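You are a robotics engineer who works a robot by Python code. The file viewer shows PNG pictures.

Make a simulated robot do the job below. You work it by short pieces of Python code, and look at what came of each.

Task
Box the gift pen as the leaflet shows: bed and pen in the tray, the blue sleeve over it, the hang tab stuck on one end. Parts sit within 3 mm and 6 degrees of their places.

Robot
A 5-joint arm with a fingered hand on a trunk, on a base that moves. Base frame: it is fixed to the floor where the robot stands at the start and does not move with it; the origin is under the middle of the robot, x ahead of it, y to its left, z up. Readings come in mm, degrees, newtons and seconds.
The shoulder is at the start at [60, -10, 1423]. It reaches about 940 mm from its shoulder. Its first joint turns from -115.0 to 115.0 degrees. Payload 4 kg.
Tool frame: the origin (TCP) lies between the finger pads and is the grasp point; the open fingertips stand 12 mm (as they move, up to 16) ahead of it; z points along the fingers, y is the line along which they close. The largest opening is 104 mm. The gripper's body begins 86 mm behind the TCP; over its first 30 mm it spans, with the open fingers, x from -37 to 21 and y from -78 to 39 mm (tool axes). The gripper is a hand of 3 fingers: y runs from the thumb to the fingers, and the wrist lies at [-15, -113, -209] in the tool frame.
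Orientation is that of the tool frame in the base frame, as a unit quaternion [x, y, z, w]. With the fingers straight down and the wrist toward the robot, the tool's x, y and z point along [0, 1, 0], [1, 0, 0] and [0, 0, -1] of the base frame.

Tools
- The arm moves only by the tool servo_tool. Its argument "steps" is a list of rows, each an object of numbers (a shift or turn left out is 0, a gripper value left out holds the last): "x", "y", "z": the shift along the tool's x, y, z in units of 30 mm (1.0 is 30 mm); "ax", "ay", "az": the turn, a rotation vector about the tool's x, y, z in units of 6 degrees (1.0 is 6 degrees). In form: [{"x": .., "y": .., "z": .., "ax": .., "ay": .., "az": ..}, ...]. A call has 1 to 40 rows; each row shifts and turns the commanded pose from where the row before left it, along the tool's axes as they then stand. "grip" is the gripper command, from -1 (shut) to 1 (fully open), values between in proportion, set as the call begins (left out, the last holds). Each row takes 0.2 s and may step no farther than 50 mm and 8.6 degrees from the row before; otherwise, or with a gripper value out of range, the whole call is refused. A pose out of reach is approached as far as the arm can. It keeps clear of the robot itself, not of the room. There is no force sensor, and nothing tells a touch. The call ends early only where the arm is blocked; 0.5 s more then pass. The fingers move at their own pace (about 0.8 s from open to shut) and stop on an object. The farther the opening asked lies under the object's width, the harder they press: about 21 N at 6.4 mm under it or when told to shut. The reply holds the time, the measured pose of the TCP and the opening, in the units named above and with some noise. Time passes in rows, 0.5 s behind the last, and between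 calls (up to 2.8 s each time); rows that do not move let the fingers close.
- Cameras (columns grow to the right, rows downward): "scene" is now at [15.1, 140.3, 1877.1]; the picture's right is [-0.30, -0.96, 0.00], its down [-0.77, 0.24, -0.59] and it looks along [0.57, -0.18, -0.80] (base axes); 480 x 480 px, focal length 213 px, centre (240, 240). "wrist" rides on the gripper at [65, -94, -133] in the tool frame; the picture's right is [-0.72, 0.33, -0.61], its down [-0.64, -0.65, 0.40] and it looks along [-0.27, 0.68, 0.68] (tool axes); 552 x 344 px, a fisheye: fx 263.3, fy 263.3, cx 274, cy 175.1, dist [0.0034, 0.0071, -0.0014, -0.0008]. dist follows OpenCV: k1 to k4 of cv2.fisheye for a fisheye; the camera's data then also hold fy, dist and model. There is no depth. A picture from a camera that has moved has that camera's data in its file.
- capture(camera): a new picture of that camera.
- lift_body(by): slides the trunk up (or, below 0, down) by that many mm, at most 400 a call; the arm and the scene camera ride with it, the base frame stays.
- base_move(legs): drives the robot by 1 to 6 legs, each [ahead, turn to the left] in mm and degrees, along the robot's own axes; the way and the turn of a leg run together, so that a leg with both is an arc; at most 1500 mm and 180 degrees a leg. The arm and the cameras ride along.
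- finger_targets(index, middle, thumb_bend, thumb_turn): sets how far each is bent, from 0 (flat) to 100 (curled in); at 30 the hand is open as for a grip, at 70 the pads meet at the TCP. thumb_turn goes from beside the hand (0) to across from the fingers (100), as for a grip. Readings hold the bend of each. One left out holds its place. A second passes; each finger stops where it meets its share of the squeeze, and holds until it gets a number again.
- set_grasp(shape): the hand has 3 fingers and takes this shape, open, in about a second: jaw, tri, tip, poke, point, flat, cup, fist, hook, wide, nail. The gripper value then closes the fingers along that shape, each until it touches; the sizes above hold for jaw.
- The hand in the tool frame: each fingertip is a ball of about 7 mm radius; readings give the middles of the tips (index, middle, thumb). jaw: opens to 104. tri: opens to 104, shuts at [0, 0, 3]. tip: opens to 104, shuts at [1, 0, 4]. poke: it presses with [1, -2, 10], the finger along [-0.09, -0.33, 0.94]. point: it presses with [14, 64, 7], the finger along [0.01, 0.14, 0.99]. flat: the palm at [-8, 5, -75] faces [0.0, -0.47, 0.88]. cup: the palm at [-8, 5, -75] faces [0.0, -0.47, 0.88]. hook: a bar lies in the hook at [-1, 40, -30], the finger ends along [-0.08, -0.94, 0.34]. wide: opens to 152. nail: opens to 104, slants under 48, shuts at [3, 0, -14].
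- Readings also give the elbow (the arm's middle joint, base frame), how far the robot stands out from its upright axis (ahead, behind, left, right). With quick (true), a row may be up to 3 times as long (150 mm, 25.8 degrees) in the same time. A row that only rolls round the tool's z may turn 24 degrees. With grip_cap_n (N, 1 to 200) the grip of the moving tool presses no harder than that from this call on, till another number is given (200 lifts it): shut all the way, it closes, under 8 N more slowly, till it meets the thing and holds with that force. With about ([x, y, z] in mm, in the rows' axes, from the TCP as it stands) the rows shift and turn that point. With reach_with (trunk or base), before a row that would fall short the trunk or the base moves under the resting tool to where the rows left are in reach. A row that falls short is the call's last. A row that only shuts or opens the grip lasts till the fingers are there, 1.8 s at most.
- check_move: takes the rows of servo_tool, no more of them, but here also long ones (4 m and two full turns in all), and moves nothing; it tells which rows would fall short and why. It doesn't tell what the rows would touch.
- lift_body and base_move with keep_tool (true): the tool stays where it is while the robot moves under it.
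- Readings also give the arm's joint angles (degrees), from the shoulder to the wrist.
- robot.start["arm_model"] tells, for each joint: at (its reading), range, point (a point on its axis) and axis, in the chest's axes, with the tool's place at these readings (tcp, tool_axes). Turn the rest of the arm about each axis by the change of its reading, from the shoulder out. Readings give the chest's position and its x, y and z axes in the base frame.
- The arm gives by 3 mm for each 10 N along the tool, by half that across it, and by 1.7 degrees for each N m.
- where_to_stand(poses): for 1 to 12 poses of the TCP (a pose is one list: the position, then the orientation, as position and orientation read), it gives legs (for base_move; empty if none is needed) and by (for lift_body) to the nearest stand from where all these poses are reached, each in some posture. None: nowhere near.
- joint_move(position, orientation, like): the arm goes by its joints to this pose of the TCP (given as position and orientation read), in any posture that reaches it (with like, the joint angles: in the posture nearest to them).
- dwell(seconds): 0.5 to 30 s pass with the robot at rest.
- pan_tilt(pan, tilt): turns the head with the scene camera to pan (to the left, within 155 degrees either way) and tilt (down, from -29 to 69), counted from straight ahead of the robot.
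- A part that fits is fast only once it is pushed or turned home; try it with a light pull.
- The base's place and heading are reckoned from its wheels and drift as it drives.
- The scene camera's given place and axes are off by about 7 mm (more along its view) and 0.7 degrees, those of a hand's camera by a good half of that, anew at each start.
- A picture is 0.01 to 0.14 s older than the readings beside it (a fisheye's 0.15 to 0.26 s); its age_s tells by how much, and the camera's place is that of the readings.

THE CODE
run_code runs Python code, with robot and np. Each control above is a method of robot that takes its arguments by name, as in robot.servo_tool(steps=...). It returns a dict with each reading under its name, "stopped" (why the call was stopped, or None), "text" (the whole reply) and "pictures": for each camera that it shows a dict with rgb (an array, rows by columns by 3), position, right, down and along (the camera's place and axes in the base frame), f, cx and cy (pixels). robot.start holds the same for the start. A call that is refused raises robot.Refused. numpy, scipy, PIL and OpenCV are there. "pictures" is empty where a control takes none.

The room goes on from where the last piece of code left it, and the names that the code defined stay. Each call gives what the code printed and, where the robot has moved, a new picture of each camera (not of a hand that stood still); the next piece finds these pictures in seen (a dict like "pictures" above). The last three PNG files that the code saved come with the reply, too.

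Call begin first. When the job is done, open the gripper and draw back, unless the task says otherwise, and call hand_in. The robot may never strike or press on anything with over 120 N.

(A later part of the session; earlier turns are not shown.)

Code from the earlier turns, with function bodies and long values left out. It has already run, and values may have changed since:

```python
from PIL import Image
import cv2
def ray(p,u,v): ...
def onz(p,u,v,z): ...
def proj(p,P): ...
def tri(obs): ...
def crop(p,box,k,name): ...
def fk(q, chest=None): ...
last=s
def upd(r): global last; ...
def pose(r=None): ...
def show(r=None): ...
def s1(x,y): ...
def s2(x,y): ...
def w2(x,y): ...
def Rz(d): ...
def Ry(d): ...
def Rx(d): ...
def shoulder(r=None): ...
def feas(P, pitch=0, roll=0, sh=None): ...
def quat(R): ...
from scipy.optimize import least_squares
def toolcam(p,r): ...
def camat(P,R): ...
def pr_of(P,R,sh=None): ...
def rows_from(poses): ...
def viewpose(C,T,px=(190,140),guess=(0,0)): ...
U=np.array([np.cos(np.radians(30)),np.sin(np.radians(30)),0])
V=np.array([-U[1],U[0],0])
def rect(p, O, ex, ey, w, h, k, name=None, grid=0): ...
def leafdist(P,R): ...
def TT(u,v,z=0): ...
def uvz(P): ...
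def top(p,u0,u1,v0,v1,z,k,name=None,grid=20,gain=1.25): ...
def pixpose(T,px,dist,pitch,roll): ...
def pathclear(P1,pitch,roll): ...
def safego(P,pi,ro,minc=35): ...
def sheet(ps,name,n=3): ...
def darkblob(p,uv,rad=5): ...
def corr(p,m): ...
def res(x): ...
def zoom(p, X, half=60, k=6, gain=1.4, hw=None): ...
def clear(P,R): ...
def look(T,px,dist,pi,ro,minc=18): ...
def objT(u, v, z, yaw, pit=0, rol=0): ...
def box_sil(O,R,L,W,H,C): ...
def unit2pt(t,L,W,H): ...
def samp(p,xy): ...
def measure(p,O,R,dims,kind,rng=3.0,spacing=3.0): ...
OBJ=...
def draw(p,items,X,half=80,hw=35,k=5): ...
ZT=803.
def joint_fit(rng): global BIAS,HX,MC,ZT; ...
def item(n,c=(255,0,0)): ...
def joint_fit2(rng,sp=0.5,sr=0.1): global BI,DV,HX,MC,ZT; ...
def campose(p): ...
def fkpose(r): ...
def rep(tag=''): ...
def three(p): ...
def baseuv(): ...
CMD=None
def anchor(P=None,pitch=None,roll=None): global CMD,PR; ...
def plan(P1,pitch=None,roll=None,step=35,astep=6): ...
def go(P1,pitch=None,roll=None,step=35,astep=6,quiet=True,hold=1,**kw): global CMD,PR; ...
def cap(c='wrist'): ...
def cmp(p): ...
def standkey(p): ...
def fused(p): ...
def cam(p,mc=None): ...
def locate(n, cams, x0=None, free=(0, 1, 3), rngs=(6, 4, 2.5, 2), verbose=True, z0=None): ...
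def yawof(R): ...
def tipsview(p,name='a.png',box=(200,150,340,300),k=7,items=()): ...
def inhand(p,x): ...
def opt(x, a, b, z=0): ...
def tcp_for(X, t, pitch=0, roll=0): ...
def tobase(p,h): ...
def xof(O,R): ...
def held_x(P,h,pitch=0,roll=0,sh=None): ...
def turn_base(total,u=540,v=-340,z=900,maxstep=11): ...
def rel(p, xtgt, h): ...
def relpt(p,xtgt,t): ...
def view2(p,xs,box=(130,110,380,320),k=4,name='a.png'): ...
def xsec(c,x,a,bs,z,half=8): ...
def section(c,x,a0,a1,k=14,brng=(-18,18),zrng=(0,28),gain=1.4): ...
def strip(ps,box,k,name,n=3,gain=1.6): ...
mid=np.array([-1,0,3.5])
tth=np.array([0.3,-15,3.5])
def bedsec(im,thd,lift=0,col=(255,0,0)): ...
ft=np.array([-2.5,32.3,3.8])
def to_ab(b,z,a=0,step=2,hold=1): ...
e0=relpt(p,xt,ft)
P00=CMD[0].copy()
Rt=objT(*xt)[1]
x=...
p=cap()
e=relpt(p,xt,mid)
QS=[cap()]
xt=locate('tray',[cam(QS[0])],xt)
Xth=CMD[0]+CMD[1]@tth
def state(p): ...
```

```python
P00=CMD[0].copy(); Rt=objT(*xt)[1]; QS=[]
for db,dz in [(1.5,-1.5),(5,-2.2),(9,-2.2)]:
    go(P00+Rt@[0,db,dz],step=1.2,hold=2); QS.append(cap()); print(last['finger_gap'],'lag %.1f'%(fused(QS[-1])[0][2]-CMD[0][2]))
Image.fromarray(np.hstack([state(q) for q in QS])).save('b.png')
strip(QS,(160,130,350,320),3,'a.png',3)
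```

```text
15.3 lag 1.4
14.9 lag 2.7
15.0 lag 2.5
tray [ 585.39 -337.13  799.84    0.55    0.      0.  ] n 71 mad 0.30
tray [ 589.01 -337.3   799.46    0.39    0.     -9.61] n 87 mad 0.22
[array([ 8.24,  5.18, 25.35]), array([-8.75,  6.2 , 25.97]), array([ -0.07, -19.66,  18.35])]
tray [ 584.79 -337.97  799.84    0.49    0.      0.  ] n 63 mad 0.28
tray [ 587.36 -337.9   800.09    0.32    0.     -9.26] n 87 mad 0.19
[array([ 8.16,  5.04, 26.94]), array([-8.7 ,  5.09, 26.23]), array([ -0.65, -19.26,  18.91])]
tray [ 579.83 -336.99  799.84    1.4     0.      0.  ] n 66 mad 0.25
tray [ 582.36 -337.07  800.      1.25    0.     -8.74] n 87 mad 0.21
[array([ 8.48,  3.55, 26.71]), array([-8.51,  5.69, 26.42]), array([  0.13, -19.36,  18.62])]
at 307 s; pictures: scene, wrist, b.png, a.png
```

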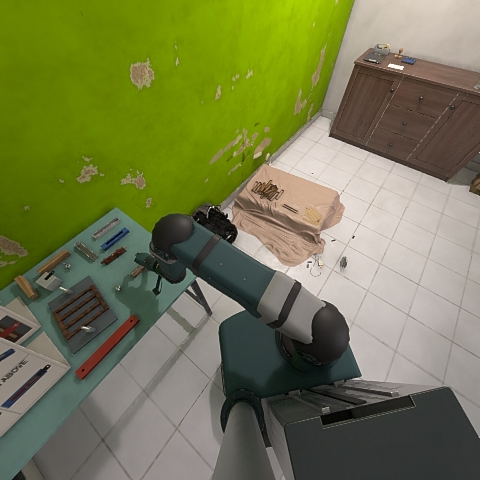

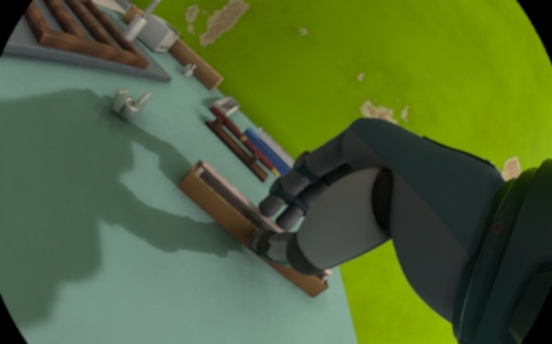

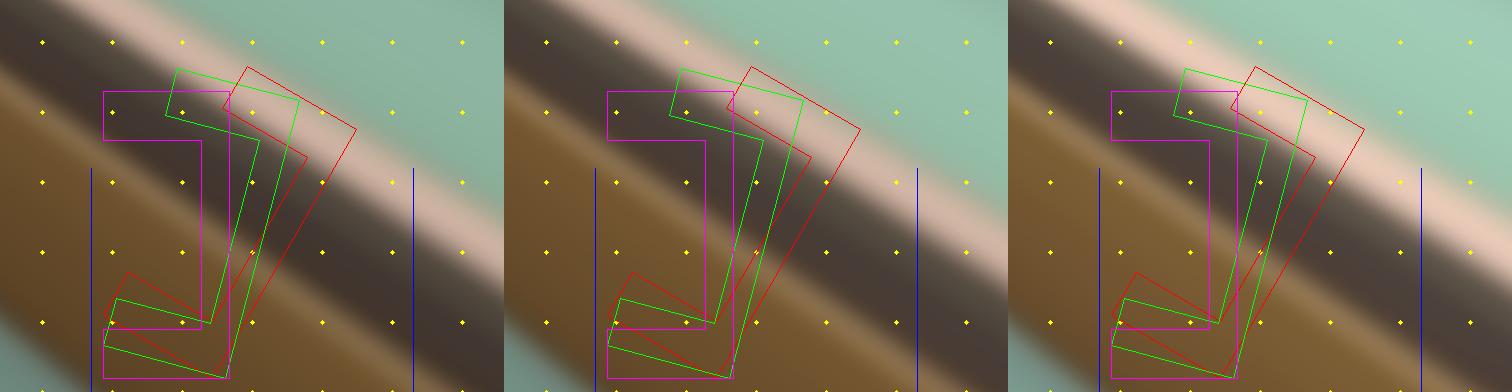

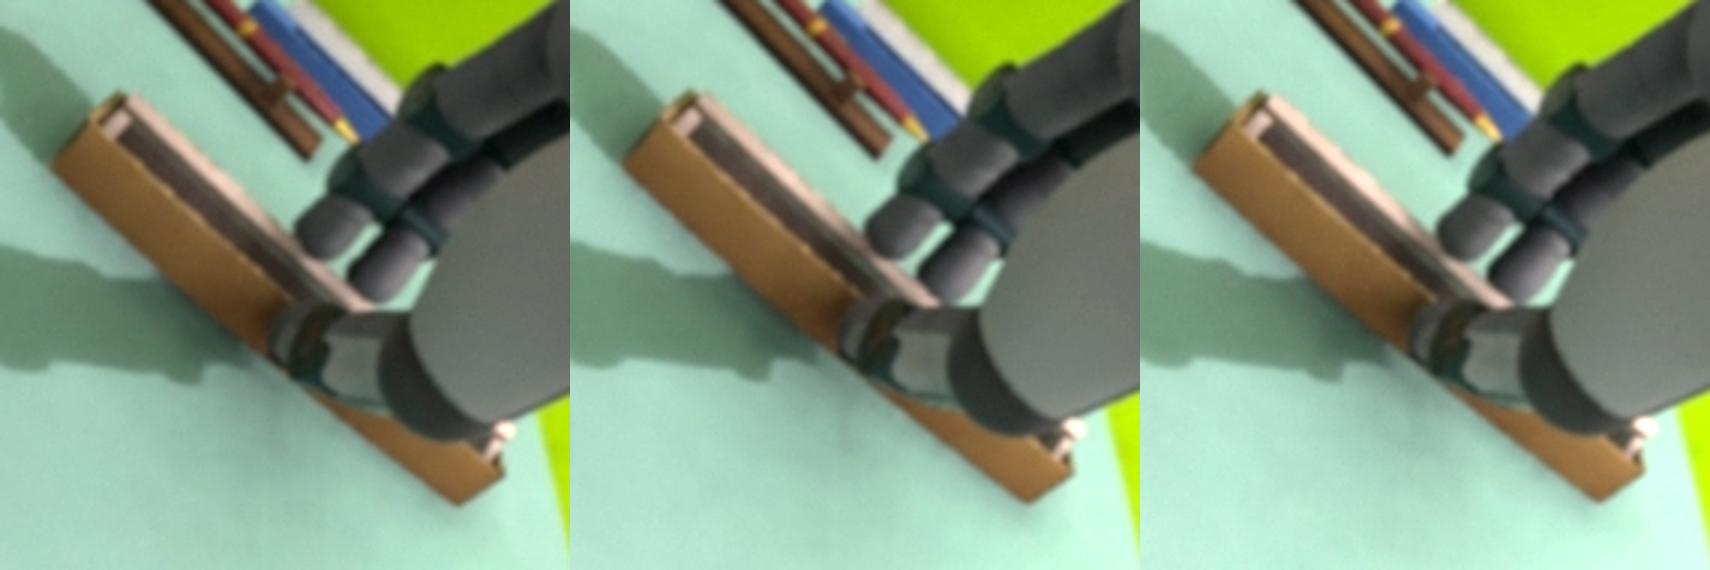

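```python
print(last['bend'])
upd(robot.finger_targets(thumb_bend=56)); print(last['bend'],last['fingertips']); QS=[cap()]
print('lag %.1f'%(fused(QS[-1])[0][2]-CMD[0][2]))
xt=locate('tray',[cam(QS[0])],[580,-337,ZT,1.3,0,0])
Image.fromarray(np.hstack([state(q) for q in QS])).save('b.png')
strip(QS,(160,130,350,320),4,'a.png',1)
```

```text
[66.0, 66.0, 65.0, 100.0]
[64.0, 65.0, 57.0, 100.0] [[5.9, 15.2, 3.9], [-11.0, 14.6, 4.2], [-0.8, -23.7, 1.6]]
lag 2.3
tray [ 580.66 -337.09  799.84    1.72    0.      0.  ] n 44 mad 0.25
tray [ 580.66 -337.09  799.84    1.73    0.      0.  ] n 44 mad 0.25
tray [ 582.26 -337.02  800.31    1.19    0.     -8.57] n 71 mad 0.13
[array([ 8.62,  5.88, 26.4 ]), array([-8.25,  6.77, 25.72]), array([ -0.85, -30.48,  14.08])]
at 308 s; pictures: scene, wrist, b.png, a.png
```

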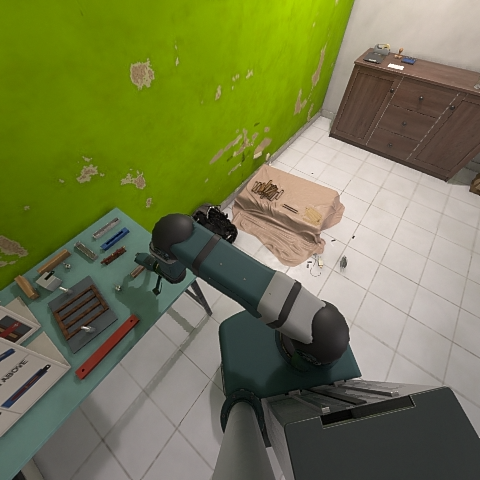

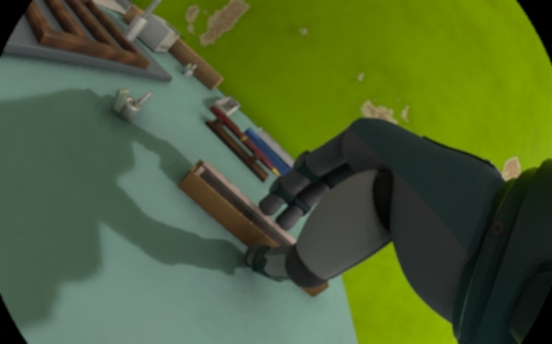

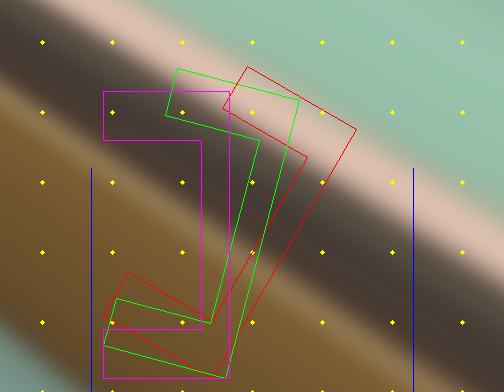

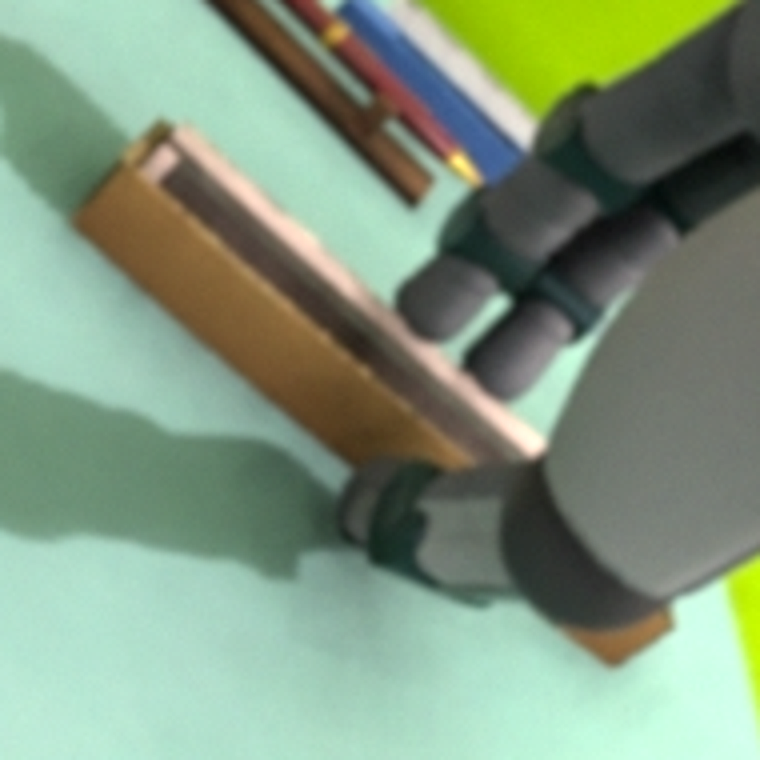

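```python
P00=CMD[0].copy(); Rt=objT(*xt)[1]; QS=[]
for db,dz in [(3,0.4),(6,0.8),(9,0.8)]:
    go(P00+Rt@[0,db,dz],step=1.0,hold=2); QS.append(cap()); print(last['finger_gap'],'lag %.1f'%(fused(QS[-1])[0][2]-CMD[0][2]))
    xt=locate('tray',[cam(QS[-1])],xt,verbose=False)
    Image.fromarray(state(QS[-1])).save('b.png')
strip(QS,(160,130,350,320),3,'a.png',3)
```

```text
23.6 lag 2.3
tray [ 578.38 -337.08  799.84    1.03    0.      0.  ] n 45 mad 0.25
tray [ 580.   -337.02  800.52    0.92    0.     -8.95] n 73 mad 0.18
[array([ 8.64,  5.18, 26.64]), array([-8.2 ,  6.56, 26.52]), array([ -1.3 , -29.95,  13.86])]
25.7 lag 2.2
tray [ 574.43 -336.93  799.84    0.8     0.      0.  ] n 46 mad 0.32
tray [ 575.85 -336.86  800.5     0.36    0.     -8.82] n 76 mad 0.21
[array([ 8.77,  6.32, 26.87]), array([-8.07,  6.78, 27.36]), array([ -0.03, -30.89,  14.1 ])]
25.7 lag 1.5
tray [ 571.56 -336.78  799.84    0.81    0.      0.  ] n 43 mad 0.20
tray [ 572.81 -336.6   800.94    0.69    0.     -9.84] n 75 mad 0.18
[array([ 8.4 ,  7.13, 25.87]), array([-8.13,  6.47, 26.22]), array([ -1.53, -30.42,  13.7 ])]
at 314 s; pictures: scene, wrist, b.png, a.png
```

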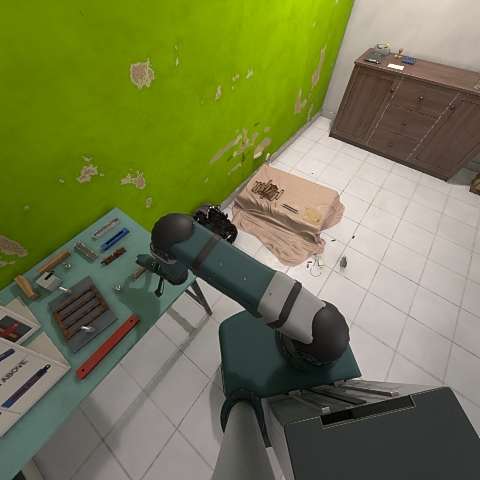

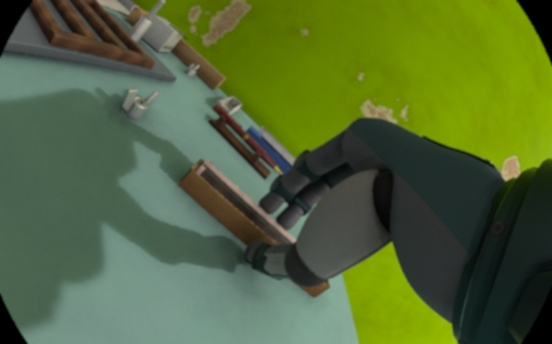

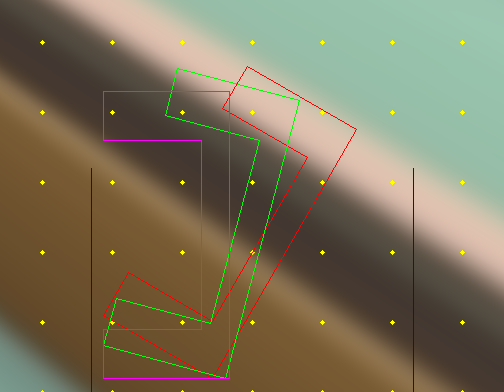

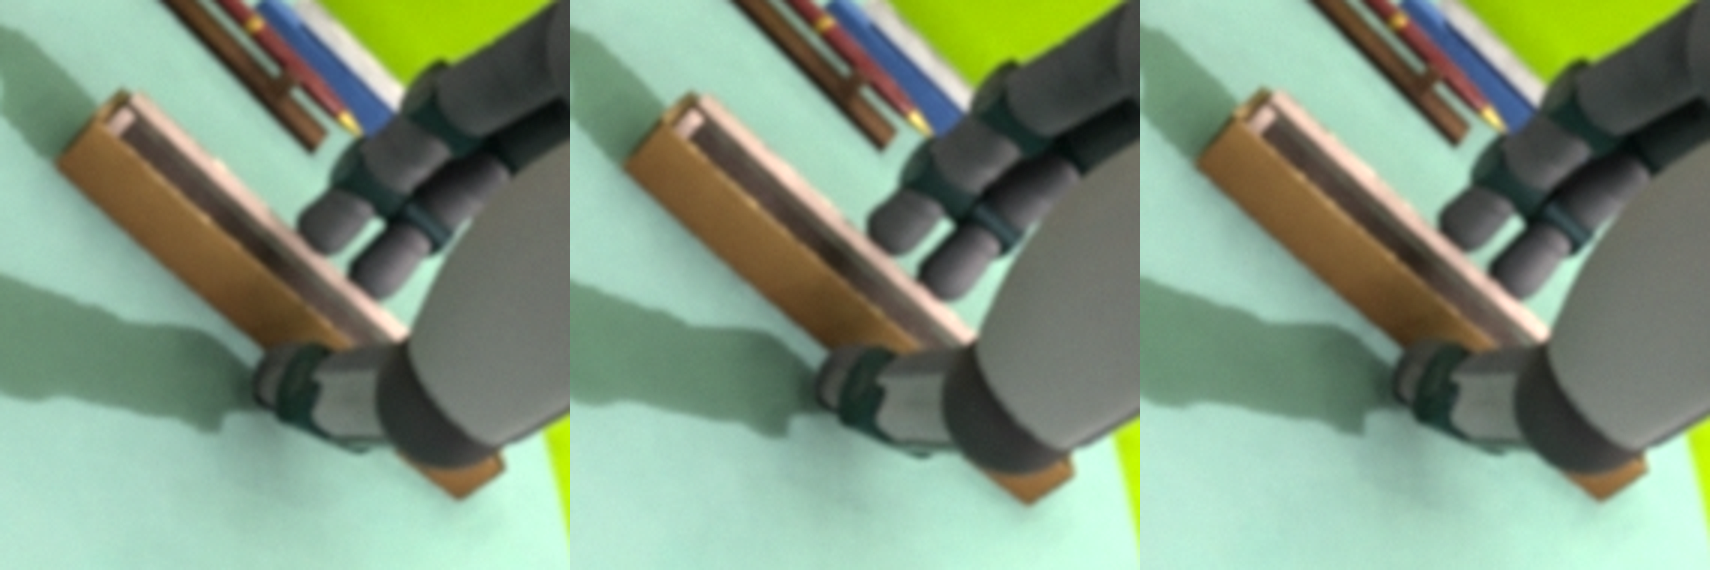

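```python
p=QS[-1]; x=locate('tray',[cam(p)],xt); print([relpt(p,x,np.array(t)) for t in last['fingertips']],last['bend'])
fc=np.array([-2.5,15,4.0]); Xf=CMD[0]+CMD[1]@fc
upd(robot.finger_targets(thumb_bend=62)); print(last['bend'],last['fingertips'])
go(tcp_for(Xf,fc,-38,0),-38,0,astep=1.2,hold=2,grip_cap_n=14); QS=[cap()]
def st(p):
    global xt
    xt=locate('tray',[cam(p)],xt,verbose=False,rngs=(6,4,2.5)); print(xt[[0,1,3]],[relpt(p,xt,np.array(t)) for t in p['reading']['fingertips']],p['reading']['bend'],'lag %.1f'%(fused(p)[0][2]-p['cmd'][0][2]))
st(QS[-1])
upd(robot.finger_targets(thumb_bend=67)); QS.append(cap()); st(QS[-1])
strip(QS,(160,130,350,320),4,'a.png',2)
```

```text
tray [ 571.56 -336.78  799.84    0.81    0.      0.  ] n 43 mad 0.20
[array([ 8.55,  3.88, 27.81]), array([-7.98,  3.13, 28.04]), array([ -1.3 , -31.06,   9.4 ])] [63.0, 65.0, 56.0, 100.0]
[62.0, 64.0, 62.0, 100.0] [[6.2, 16.1, 4.2], [-11.0, 14.1, 3.4], [0.5, -17.8, 3.2]]
[ 568.96 -337.      0.84] [array([ 8.29,  7.28, 27.51]), array([-8.63,  5.43, 27.7 ]), array([  0.7 , -21.04,   8.6 ])] [61.0, 65.0, 59.0, 100.0] lag 1.8
[ 572.11 -336.77   -1.79] [array([ 9.46,  4.87, 26.86]), array([-7.73,  3.9 , 28.25]), array([ -1.31, -21.22,   8.5 ])] [61.0, 64.0, 64.0, 100.0] lag 1.0
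at 319 s; pictures: scene, wrist, a.png
```

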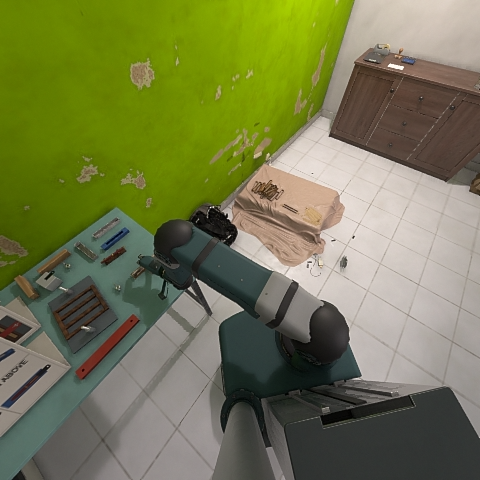

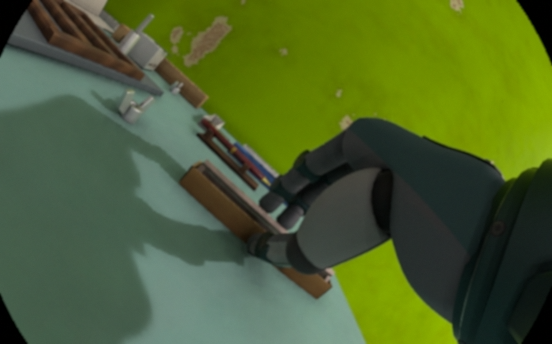

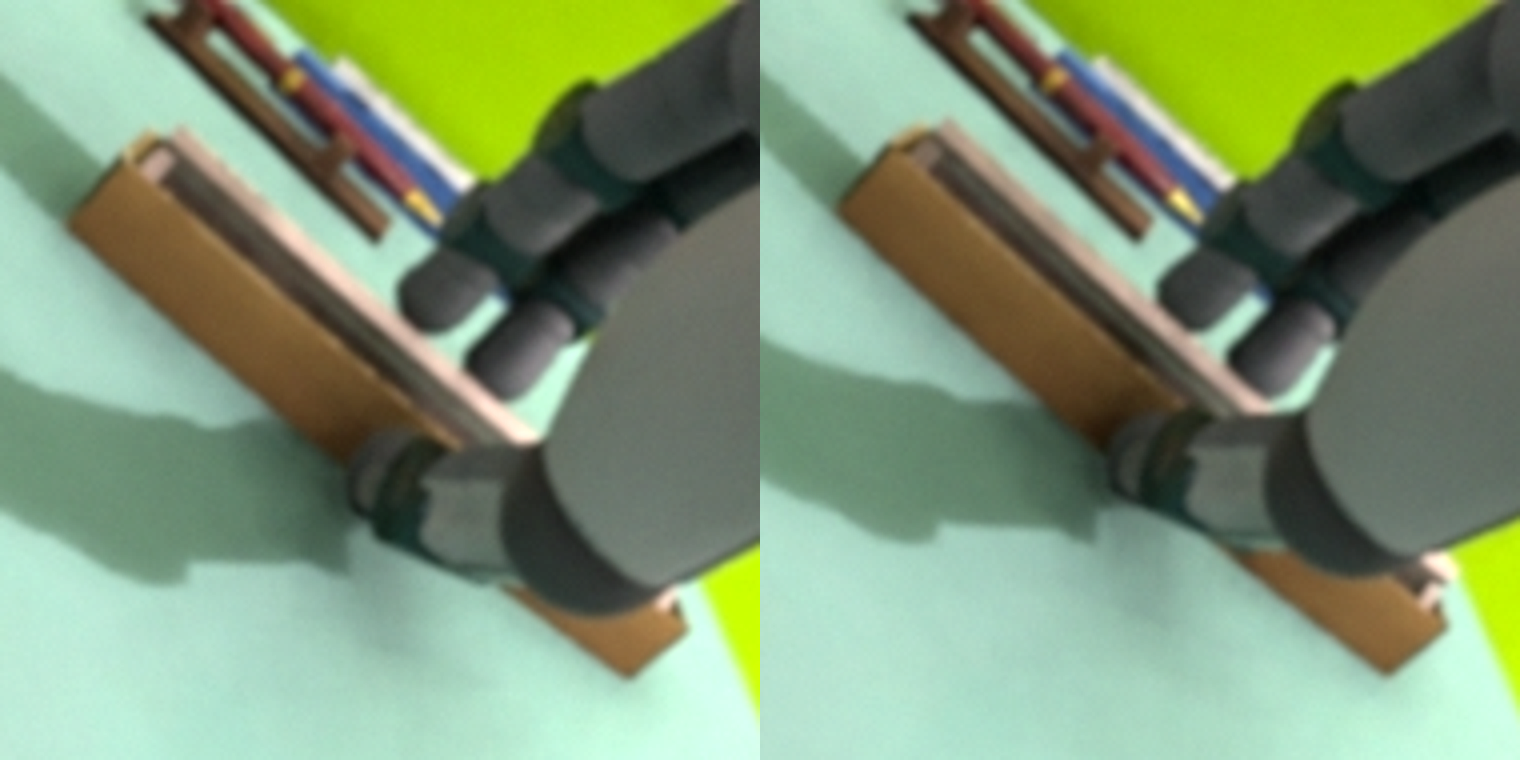

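```python
QS=[]
upd(robot.finger_targets(thumb_bend=70)); QS.append(cap()); st(QS[-1])
upd(robot.finger_targets(thumb_bend=74,index=65,middle=65)); QS.append(cap()); st(QS[-1])
strip(QS,(160,130,350,320),4,'a.png',2)
c=cam(QS[-1]); im=section(c,xt,45,58,k=20); bedsec(im,60); bedsec(im,75,col=(0,255,0)); bedsec(im,90,col=(255,0,255)); Image.fromarray(im).save('b.png')
```

```text
[ 577.68 -336.78   -4.58] [array([ 8.19,  0.71, 28.05]), array([-10.5 ,   1.41,  27.6 ]), array([ -3.21, -21.38,  12.85])] [59.0, 63.0, 69.0, 100.0] lag 0.6
[ 578.95 -337.35   -3.86] [array([ 8.44, -7.1 , 26.64]), array([-8.34, -3.75, 27.65]), array([  2.65, -17.78,  23.93])] [65.0, 65.0, 75.0, 100.0] lag 2.2
at 321 s; pictures: scene, wrist, a.png, b.png
```

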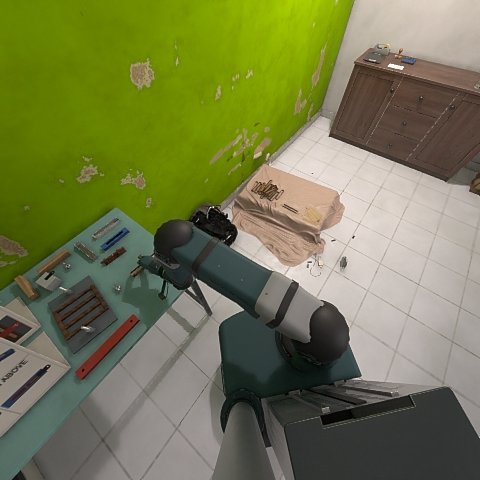

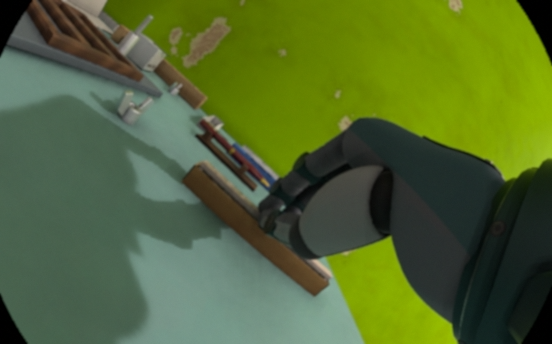

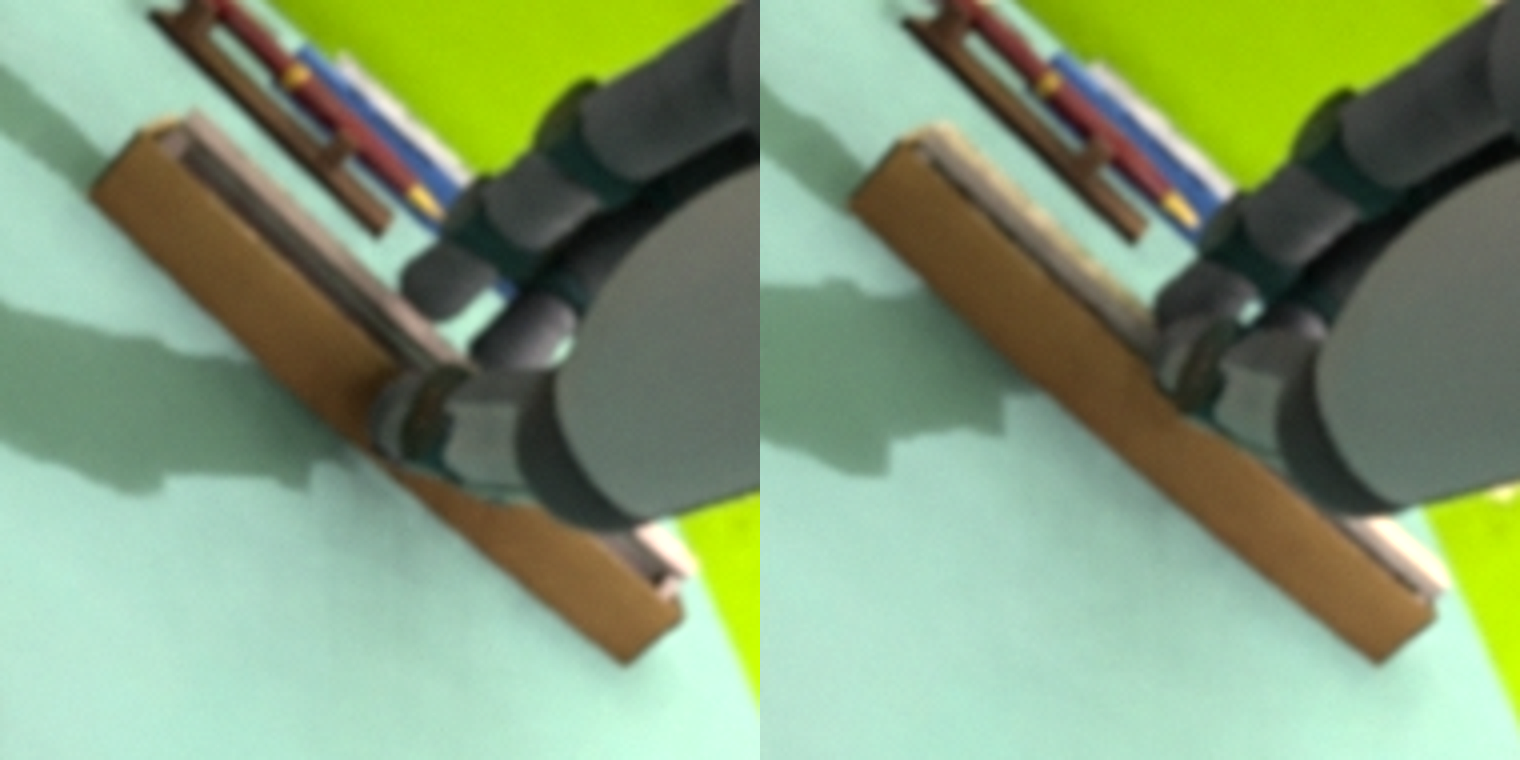

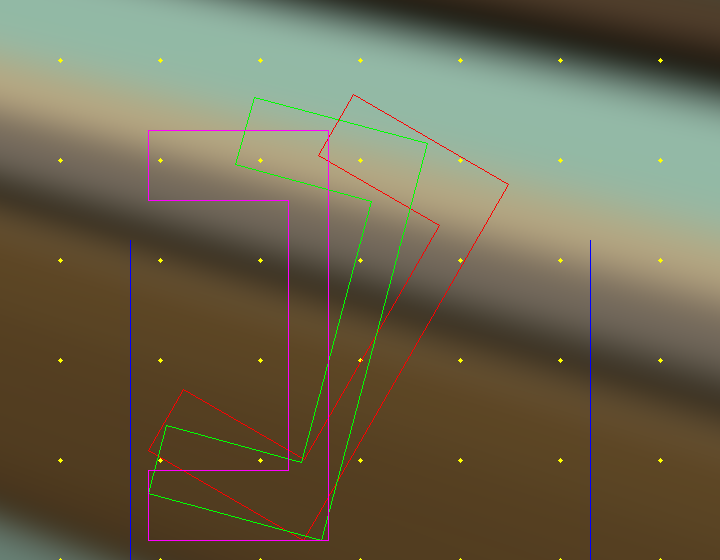

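```python
go(CMD[0]+[0,0,4]-0.7*U,step=1.2); go(CMD[0]+[0,0,35],step=8)
go(TT(560,-410,885),0,0,grip=-0.3)
V6=[]
for P,pi,ro in [((570,-410,885),25,0),((560,-420,865),0,0)]:
    go(TT(*P),pi,ro,hold=2); V6.append(cap()); xt=locate('tray',[cam(V6[-1])],xt)
Image.fromarray(np.vstack([zoom(cam(q),opt(xt,0,0,10),80,7,hw=24) for q in V6])).save('a.png')
ims=[]
for q in V6:
    im=section(cam(q),locate('tray',[cam(q)],xt,verbose=False),35,50,k=16); bedsec(im,90,col=(255,0,255)); ims.append(im)
Image.fromarray(np.hstack(ims)).save('b.png')
```

```text
tray [ 578.77 -337.49  799.84   -5.11    0.      0.  ] n 86 mad 0.23
tray [ 578.46 -338.26  799.84   -5.78    0.      0.  ] n 73 mad 0.19
at 329 s; pictures: scene, wrist, a.png, b.png
```

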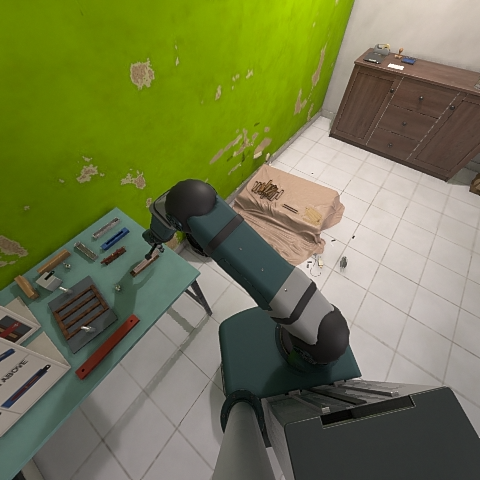

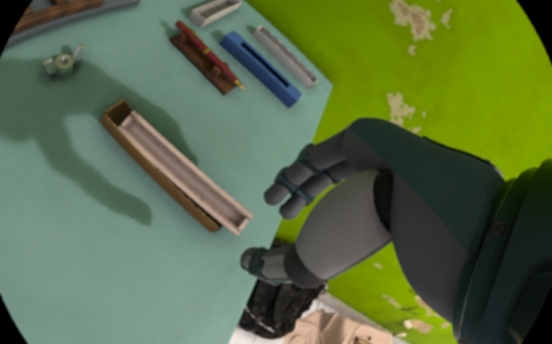

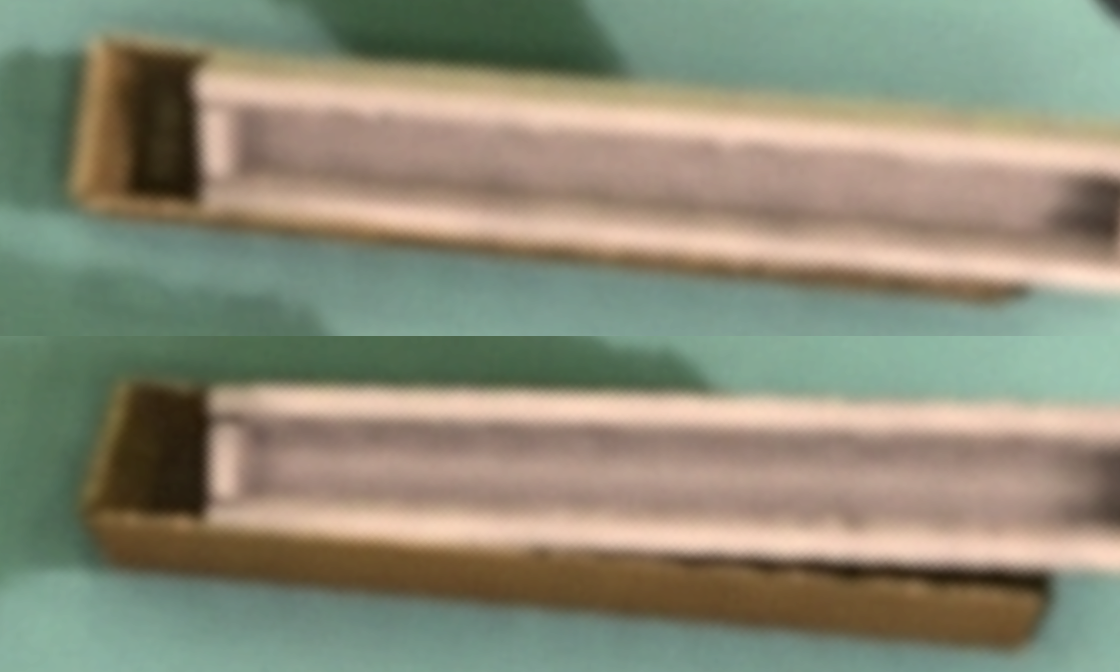

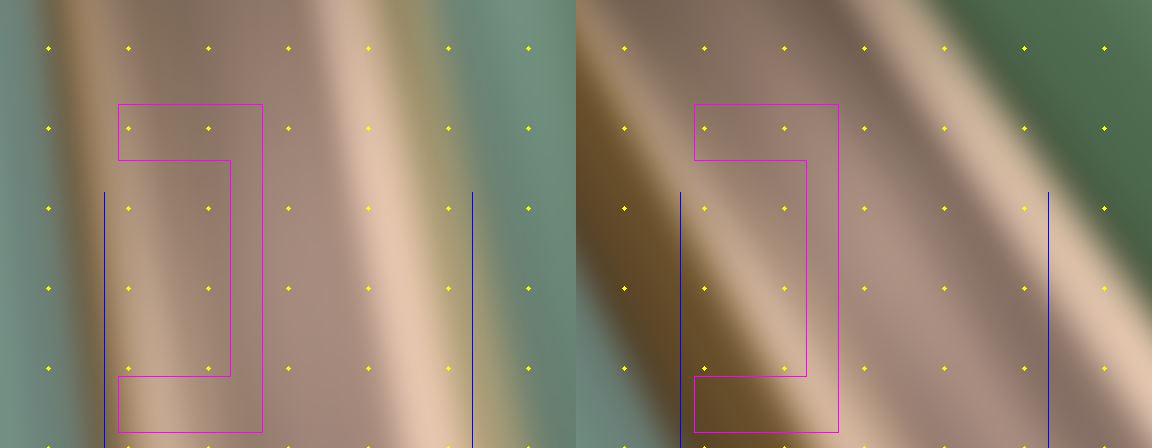

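```python
V6=[]
for P,pi,ro in [((570,-440,885),25,0),((600,-440,875),5,-35),((520,-430,870),-15,0),((500,-480,870),0,25),((555,-440,865),0,0)]:
    go(TT(*P),pi,ro,hold=3); V6.append(cap()); locate('tray',[cam(V6[-1])],xt)
Image.fromarray(np.vstack([zoom(cam(q),opt(xt,-10,0,14),90,7,hw=22) for q in V6])).save('a.png')
```

```text
tray [ 578.37 -338.59  799.84   -5.02    0.      0.  ] n 87 mad 0.28
tray [ 577.39 -339.39  799.84   -5.76    0.      0.  ] n 81 mad 0.16
tray [ 577.63 -337.89  799.84   -5.41    0.      0.  ] n 56 mad 0.11
tray [ 578.5  -339.58  799.84   -6.03    0.      0.  ] n 62 mad 0.16
tray [ 577.89 -338.27  799.84   -5.6     0.      0.  ] n 73 mad 0.15
at 339 s; pictures: scene, wrist, a.png
```

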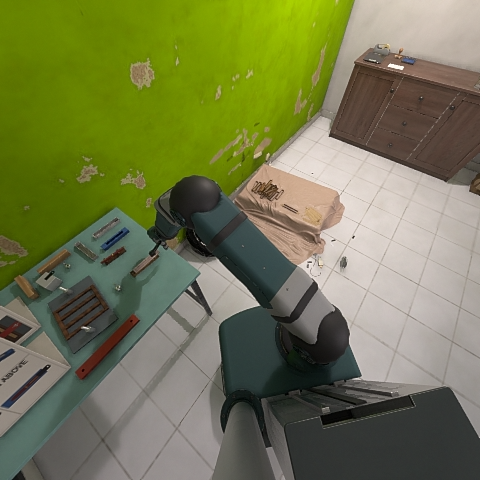

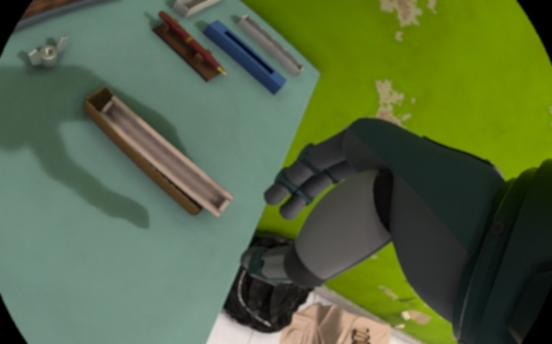

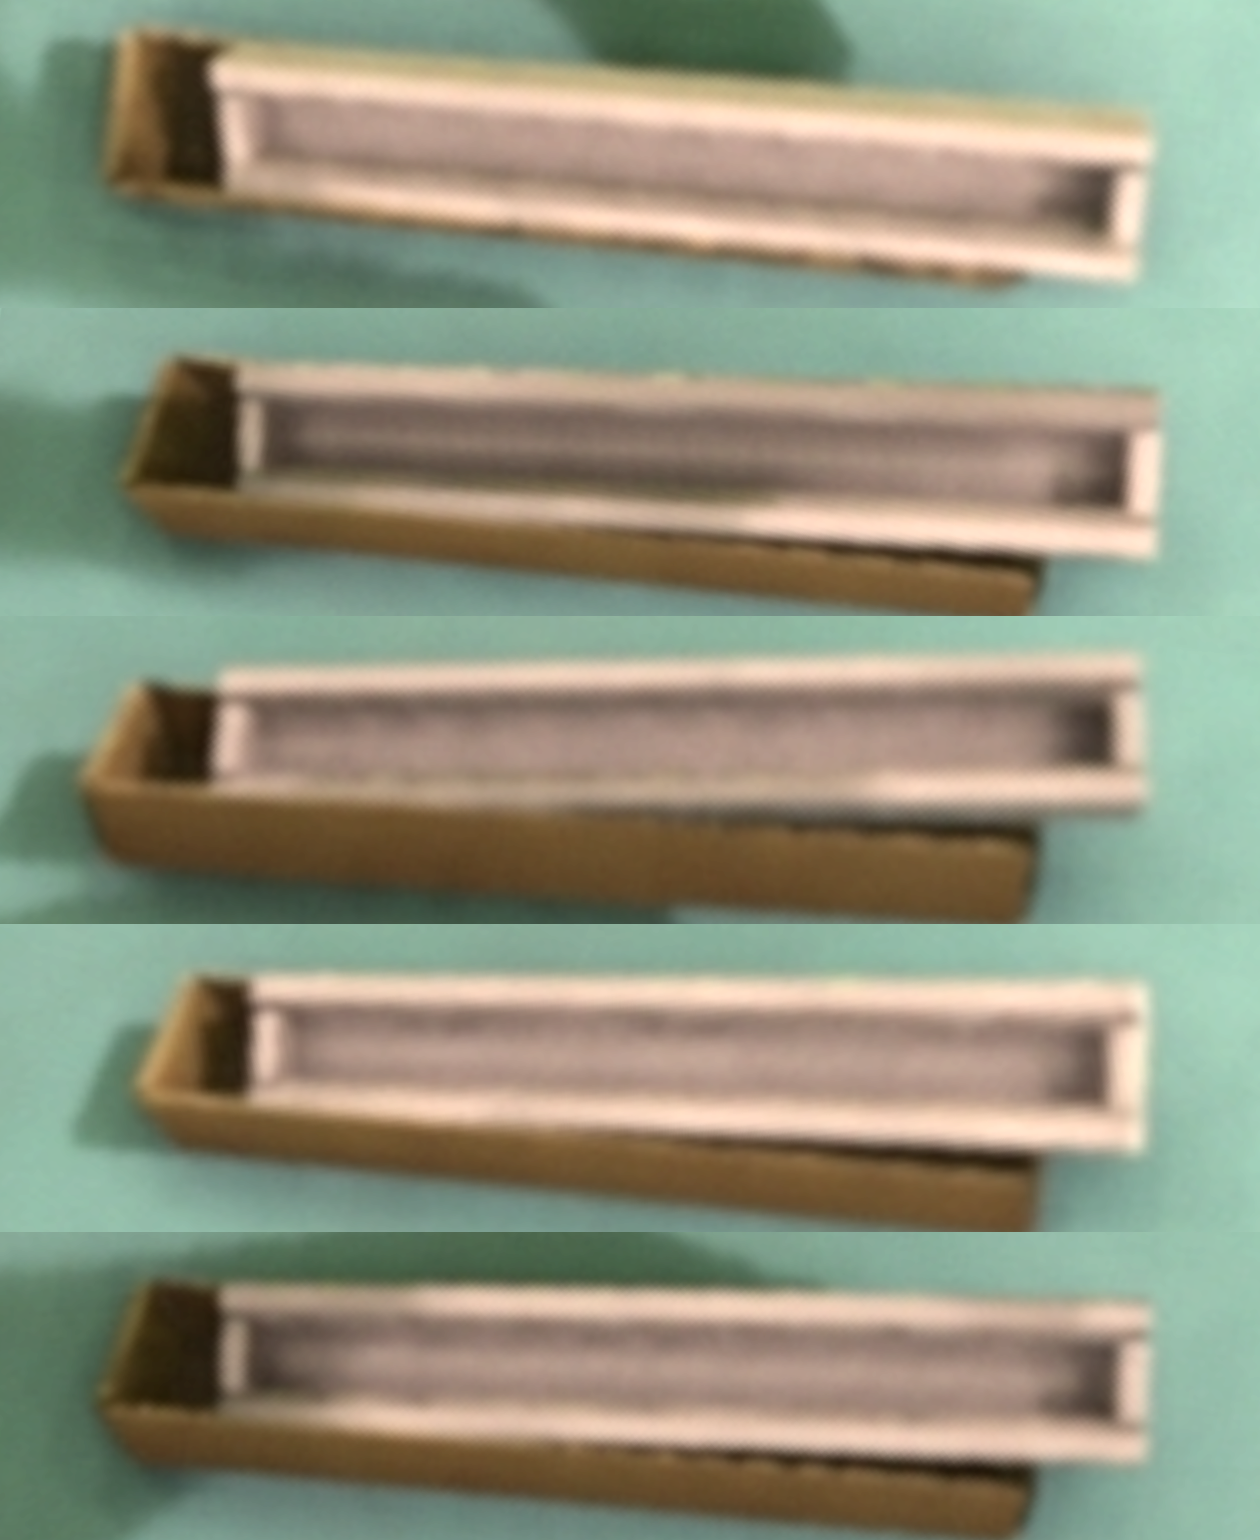

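```python
def zoomuv(c,X,half,k,hw,px,py):
    d=np.asarray(X)-c['position']; d/=np.linalg.norm(d); ex=-V-(-V@d)*d; ex/=np.linalg.norm(ex); ey=np.cross(d,ex)
    return proj(c,np.asarray(X)+(px/k-half)*ex+(py/k-hw)*ey)
Xz=opt(xt,-10,0,14); C6=[cam(q) for q in V6]
# corners: (a sign, y sign (+ near), top)
obs={( 1,-1):[(0,212,62),(1,236,368),(2,217,668),(3,249,976),(4,218,1288)],
     (-1,-1):[(0,1152,135),(1,1162,393),(2,1141,655),(3,1147,982),(4,1151,1304)],
     (-1, 1):[(0,1137,279),(1,1157,556),(2,1148,793),(3,1138,1153),(4,1146,1457)]}
xt=locate('tray',C6,xt); xt[3]=-5.5
d=np.array(OBJ['bed']['d'])
def f(x):
    O,R=objT(*x); out=[]
    for (sa,sy),l in obs.items():
        for i,px,py in l: out+=list(proj(C6[i],O+R@[sa*d[0]/2,sy*d[1]/2,d[2]])-zoomuv(C6[i],Xz,90,7,22,px,py-308*i))
    return out
o=least_squares(f,[580,-355,816,-4,4,-30]); xb=o.x; print(xb,np.std(o.fun))
O,R=objT(*xb); Ot,Rt=objT(*xt)
for sa in (1,-1):
    for sy in (1,-1):
        for z in (0,1):
            q=Rt.T@(O+R@[sa*d[0]/2,sy*d[1]/2,z*d[2]]-Ot); print('left' if sa>0 else 'right','near' if sy>0 else 'far','top' if z else 'bot',q*[1,-1,1])
Image.fromarray(np.vstack([draw(c,[(O,R,d,(255,0,0)),(Ot,Rt,OBJ['tray']['d'],(0,0,255))],Xz,90,22,7) for c in C6[:3]])).save('a.png')
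```

```text
tray [ 577.92 -338.79  799.84   -5.56    0.      0.  ] n 359 mad 0.49
[ 577.31 -353.59  815.86   -5.      4.82  -23.59] 0.7903185436617614
left near bot [49.1  -9.42  6.38]
left near top [ 49.75 -12.95  14.42]
left far bot [49.98  9.93 14.8 ]
left far top [50.62  6.4  22.84]
right near bot [-79.56  -8.31  17.24]
right near top [-78.91 -11.83  25.28]
right far bot [-78.68  11.04  25.66]
right far top [-78.03   7.51  33.7 ]
at 339 s; pictures: a.png
```

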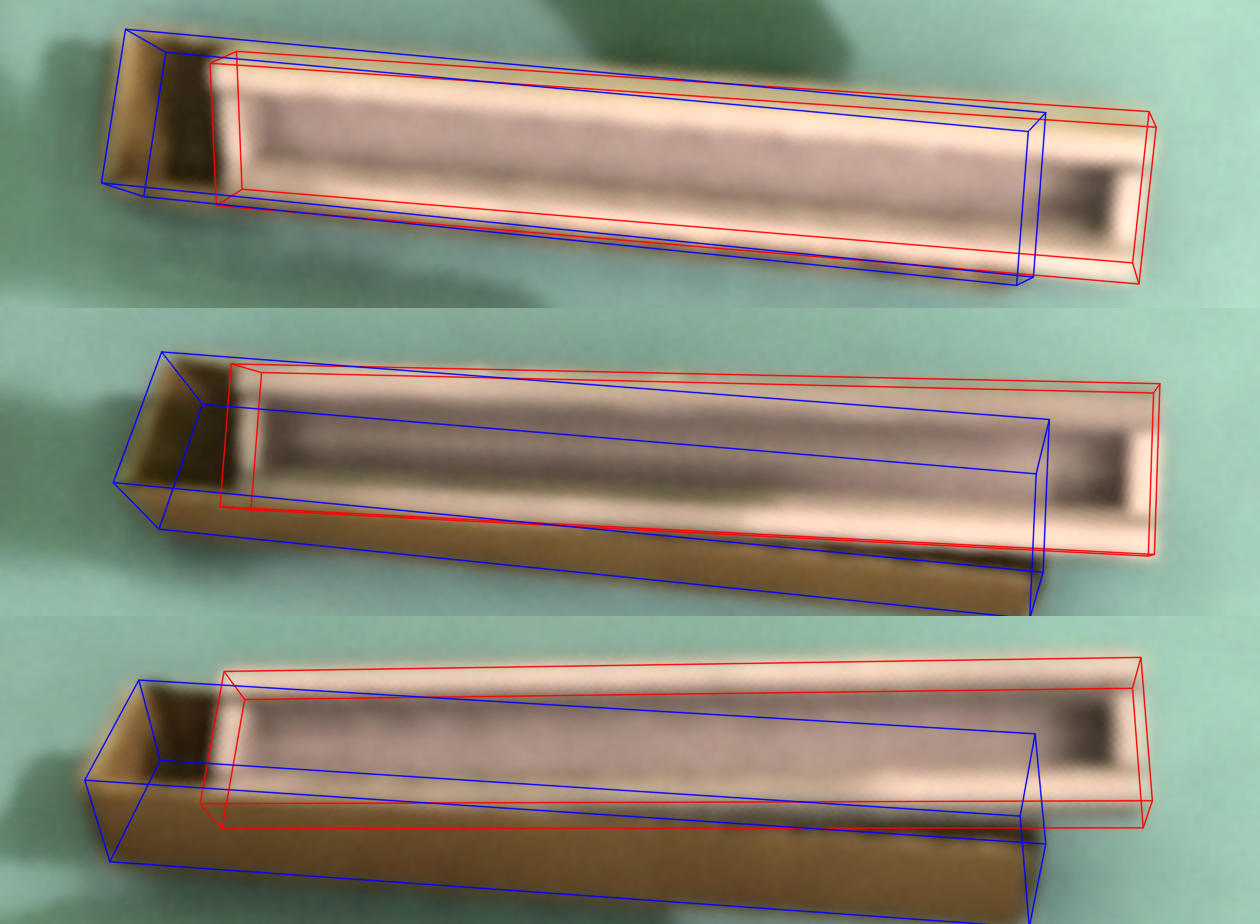

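```python
REL=(Rt.T@(O-Ot),Rt.T@R)
go(TT(540,-380,900))
upd(robot.base_move(legs=[[0,0.01]])) if False else None
turn_base(43,u=540,v=-380,z=900,maxstep=15)
robot.pan_tilt(pan=-5,tilt=58)
go(TT(555,-445,870),0,0,hold=3); p=cap(); c=cam(p)
top(c,480,760,-470,-200,808,3,'a.png',grid=20);
```

```text
base [-125.52 -379.6    -2.  ] shoulder [ -62.8 -376.8 1204.2]
at 356 s; pictures: scene, wrist, a.png
```

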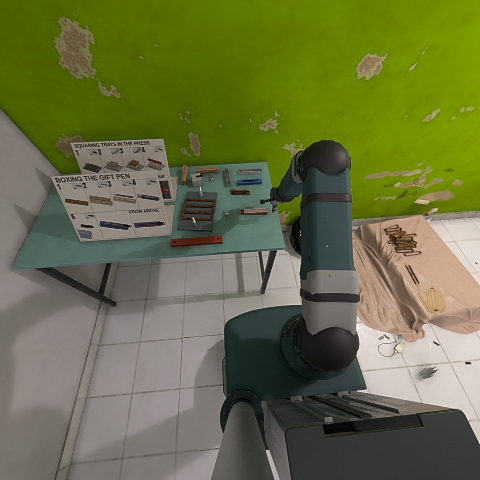

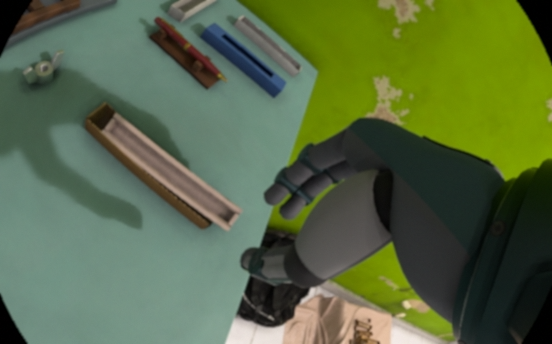

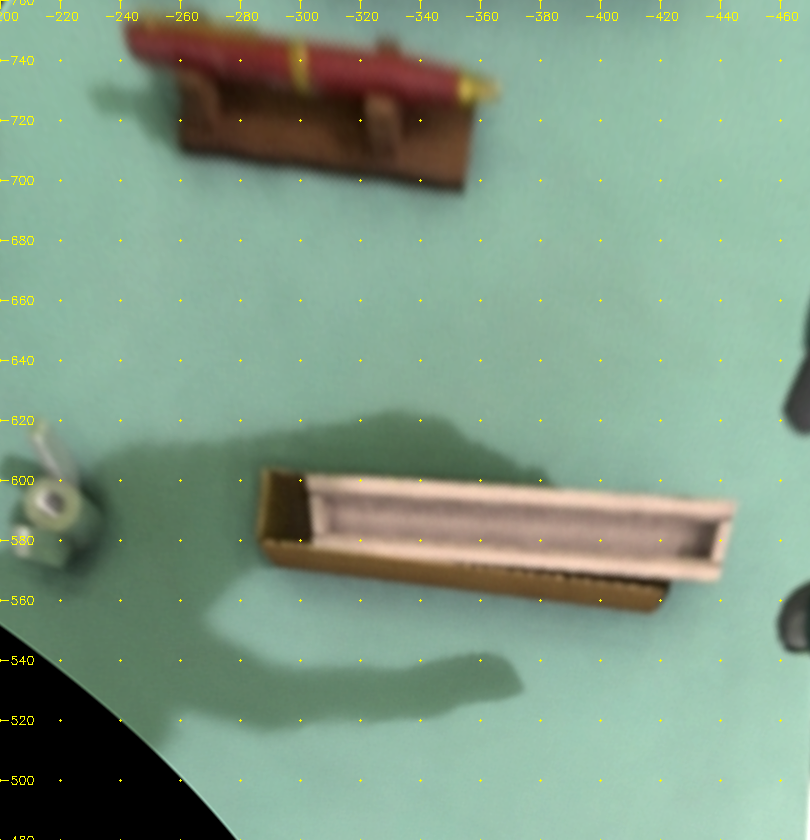

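```python
_measure0=measure; OCC=[]
def measure(p,O,R,dims,kind,rng=3.0,spacing=3.0):
    m=_measure0(p,O,R,dims,kind,rng,spacing)
    if m is None or not OCC: return m
    keep=np.ones(len(m[0]),bool)
    for Oo,Ro,dd in OCC:
        mask=np.zeros((344,552),np.uint8)
        for t0,t1 in zip(np.linspace(0,1,9)[:-1],np.linspace(0,1,9)[1:]):
            pts=proj(p,Oo+unit2pt(np.array([[t,y,z] for t in (t0,t1) for y in (0,1) for z in (0,1)]),*dd)@Ro.T)
            cv2.fillConvexPoly(mask,cv2.convexHull(np.round(pts).astype(np.int32)),1)
        mask=cv2.dilate(mask,np.ones((5,5),np.uint8))
        ij=np.clip(np.round(m[1]).astype(int),0,[551,343]); keep&=mask[ij[:,1],ij[:,0]]==0
    return [a[keep] for a in m] if keep.any() else None
def bedrel(xt): Ot,Rt=objT(*xt); return Ot+Rt@REL[0],Rt@REL[1]
xt=locate('tray',[c],[578,-355,ZT,-7,0,0])
OCC=[(*bedrel(xt),d)]; xt=locate('tray',[c],xt); OCC=[]
Ob,Rb=bedrel(xt); print(xof(Ob,Rb))
Gp=Ob+Rb@[-46,0,4.6]; gt=np.array([0,-0.5,3.5])
for ro in (0,-2,-4,-6):
    P=tcp_for(Gp,gt,-22,ro); R=feas(P,-22,ro); print(ro,'bed axis in tool',R.T@Rb[:,0]*57.3,'bed up in tool',R.T@Rb[:,2]*57.3)
Image.fromarray(draw(c,[(Ob,Rb,d,(255,0,0)),(*objT(*xt),OBJ['tray']['d'],(0,0,255))],opt(xt,-10,0,14),90,22,7)).save('a.png')
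```

```text
tray [ 578.86 -355.75  799.84   -7.24    0.      0.  ] n 75 mad 0.14
tray [ 578.84 -355.75  799.84   -7.21    0.      0.  ] n 63 mad 0.12
[ 577.78 -370.53  815.86   -6.72    4.82  -23.59]
0 bed axis in tool [57.07 -0.06  5.17] bed up in tool [  5.17  -1.51 -57.05]
-2 bed axis in tool [57.14  1.65  4.02] bed up in tool [  4.06  -1.37 -57.14]
-4 bed axis in tool [57.13  3.35  2.86] bed up in tool [  2.94  -1.26 -57.21]
-6 bed axis in tool [57.05  5.06  1.71] bed up in tool [  1.82  -1.18 -57.26]
at 356 s; pictures: a.png
```

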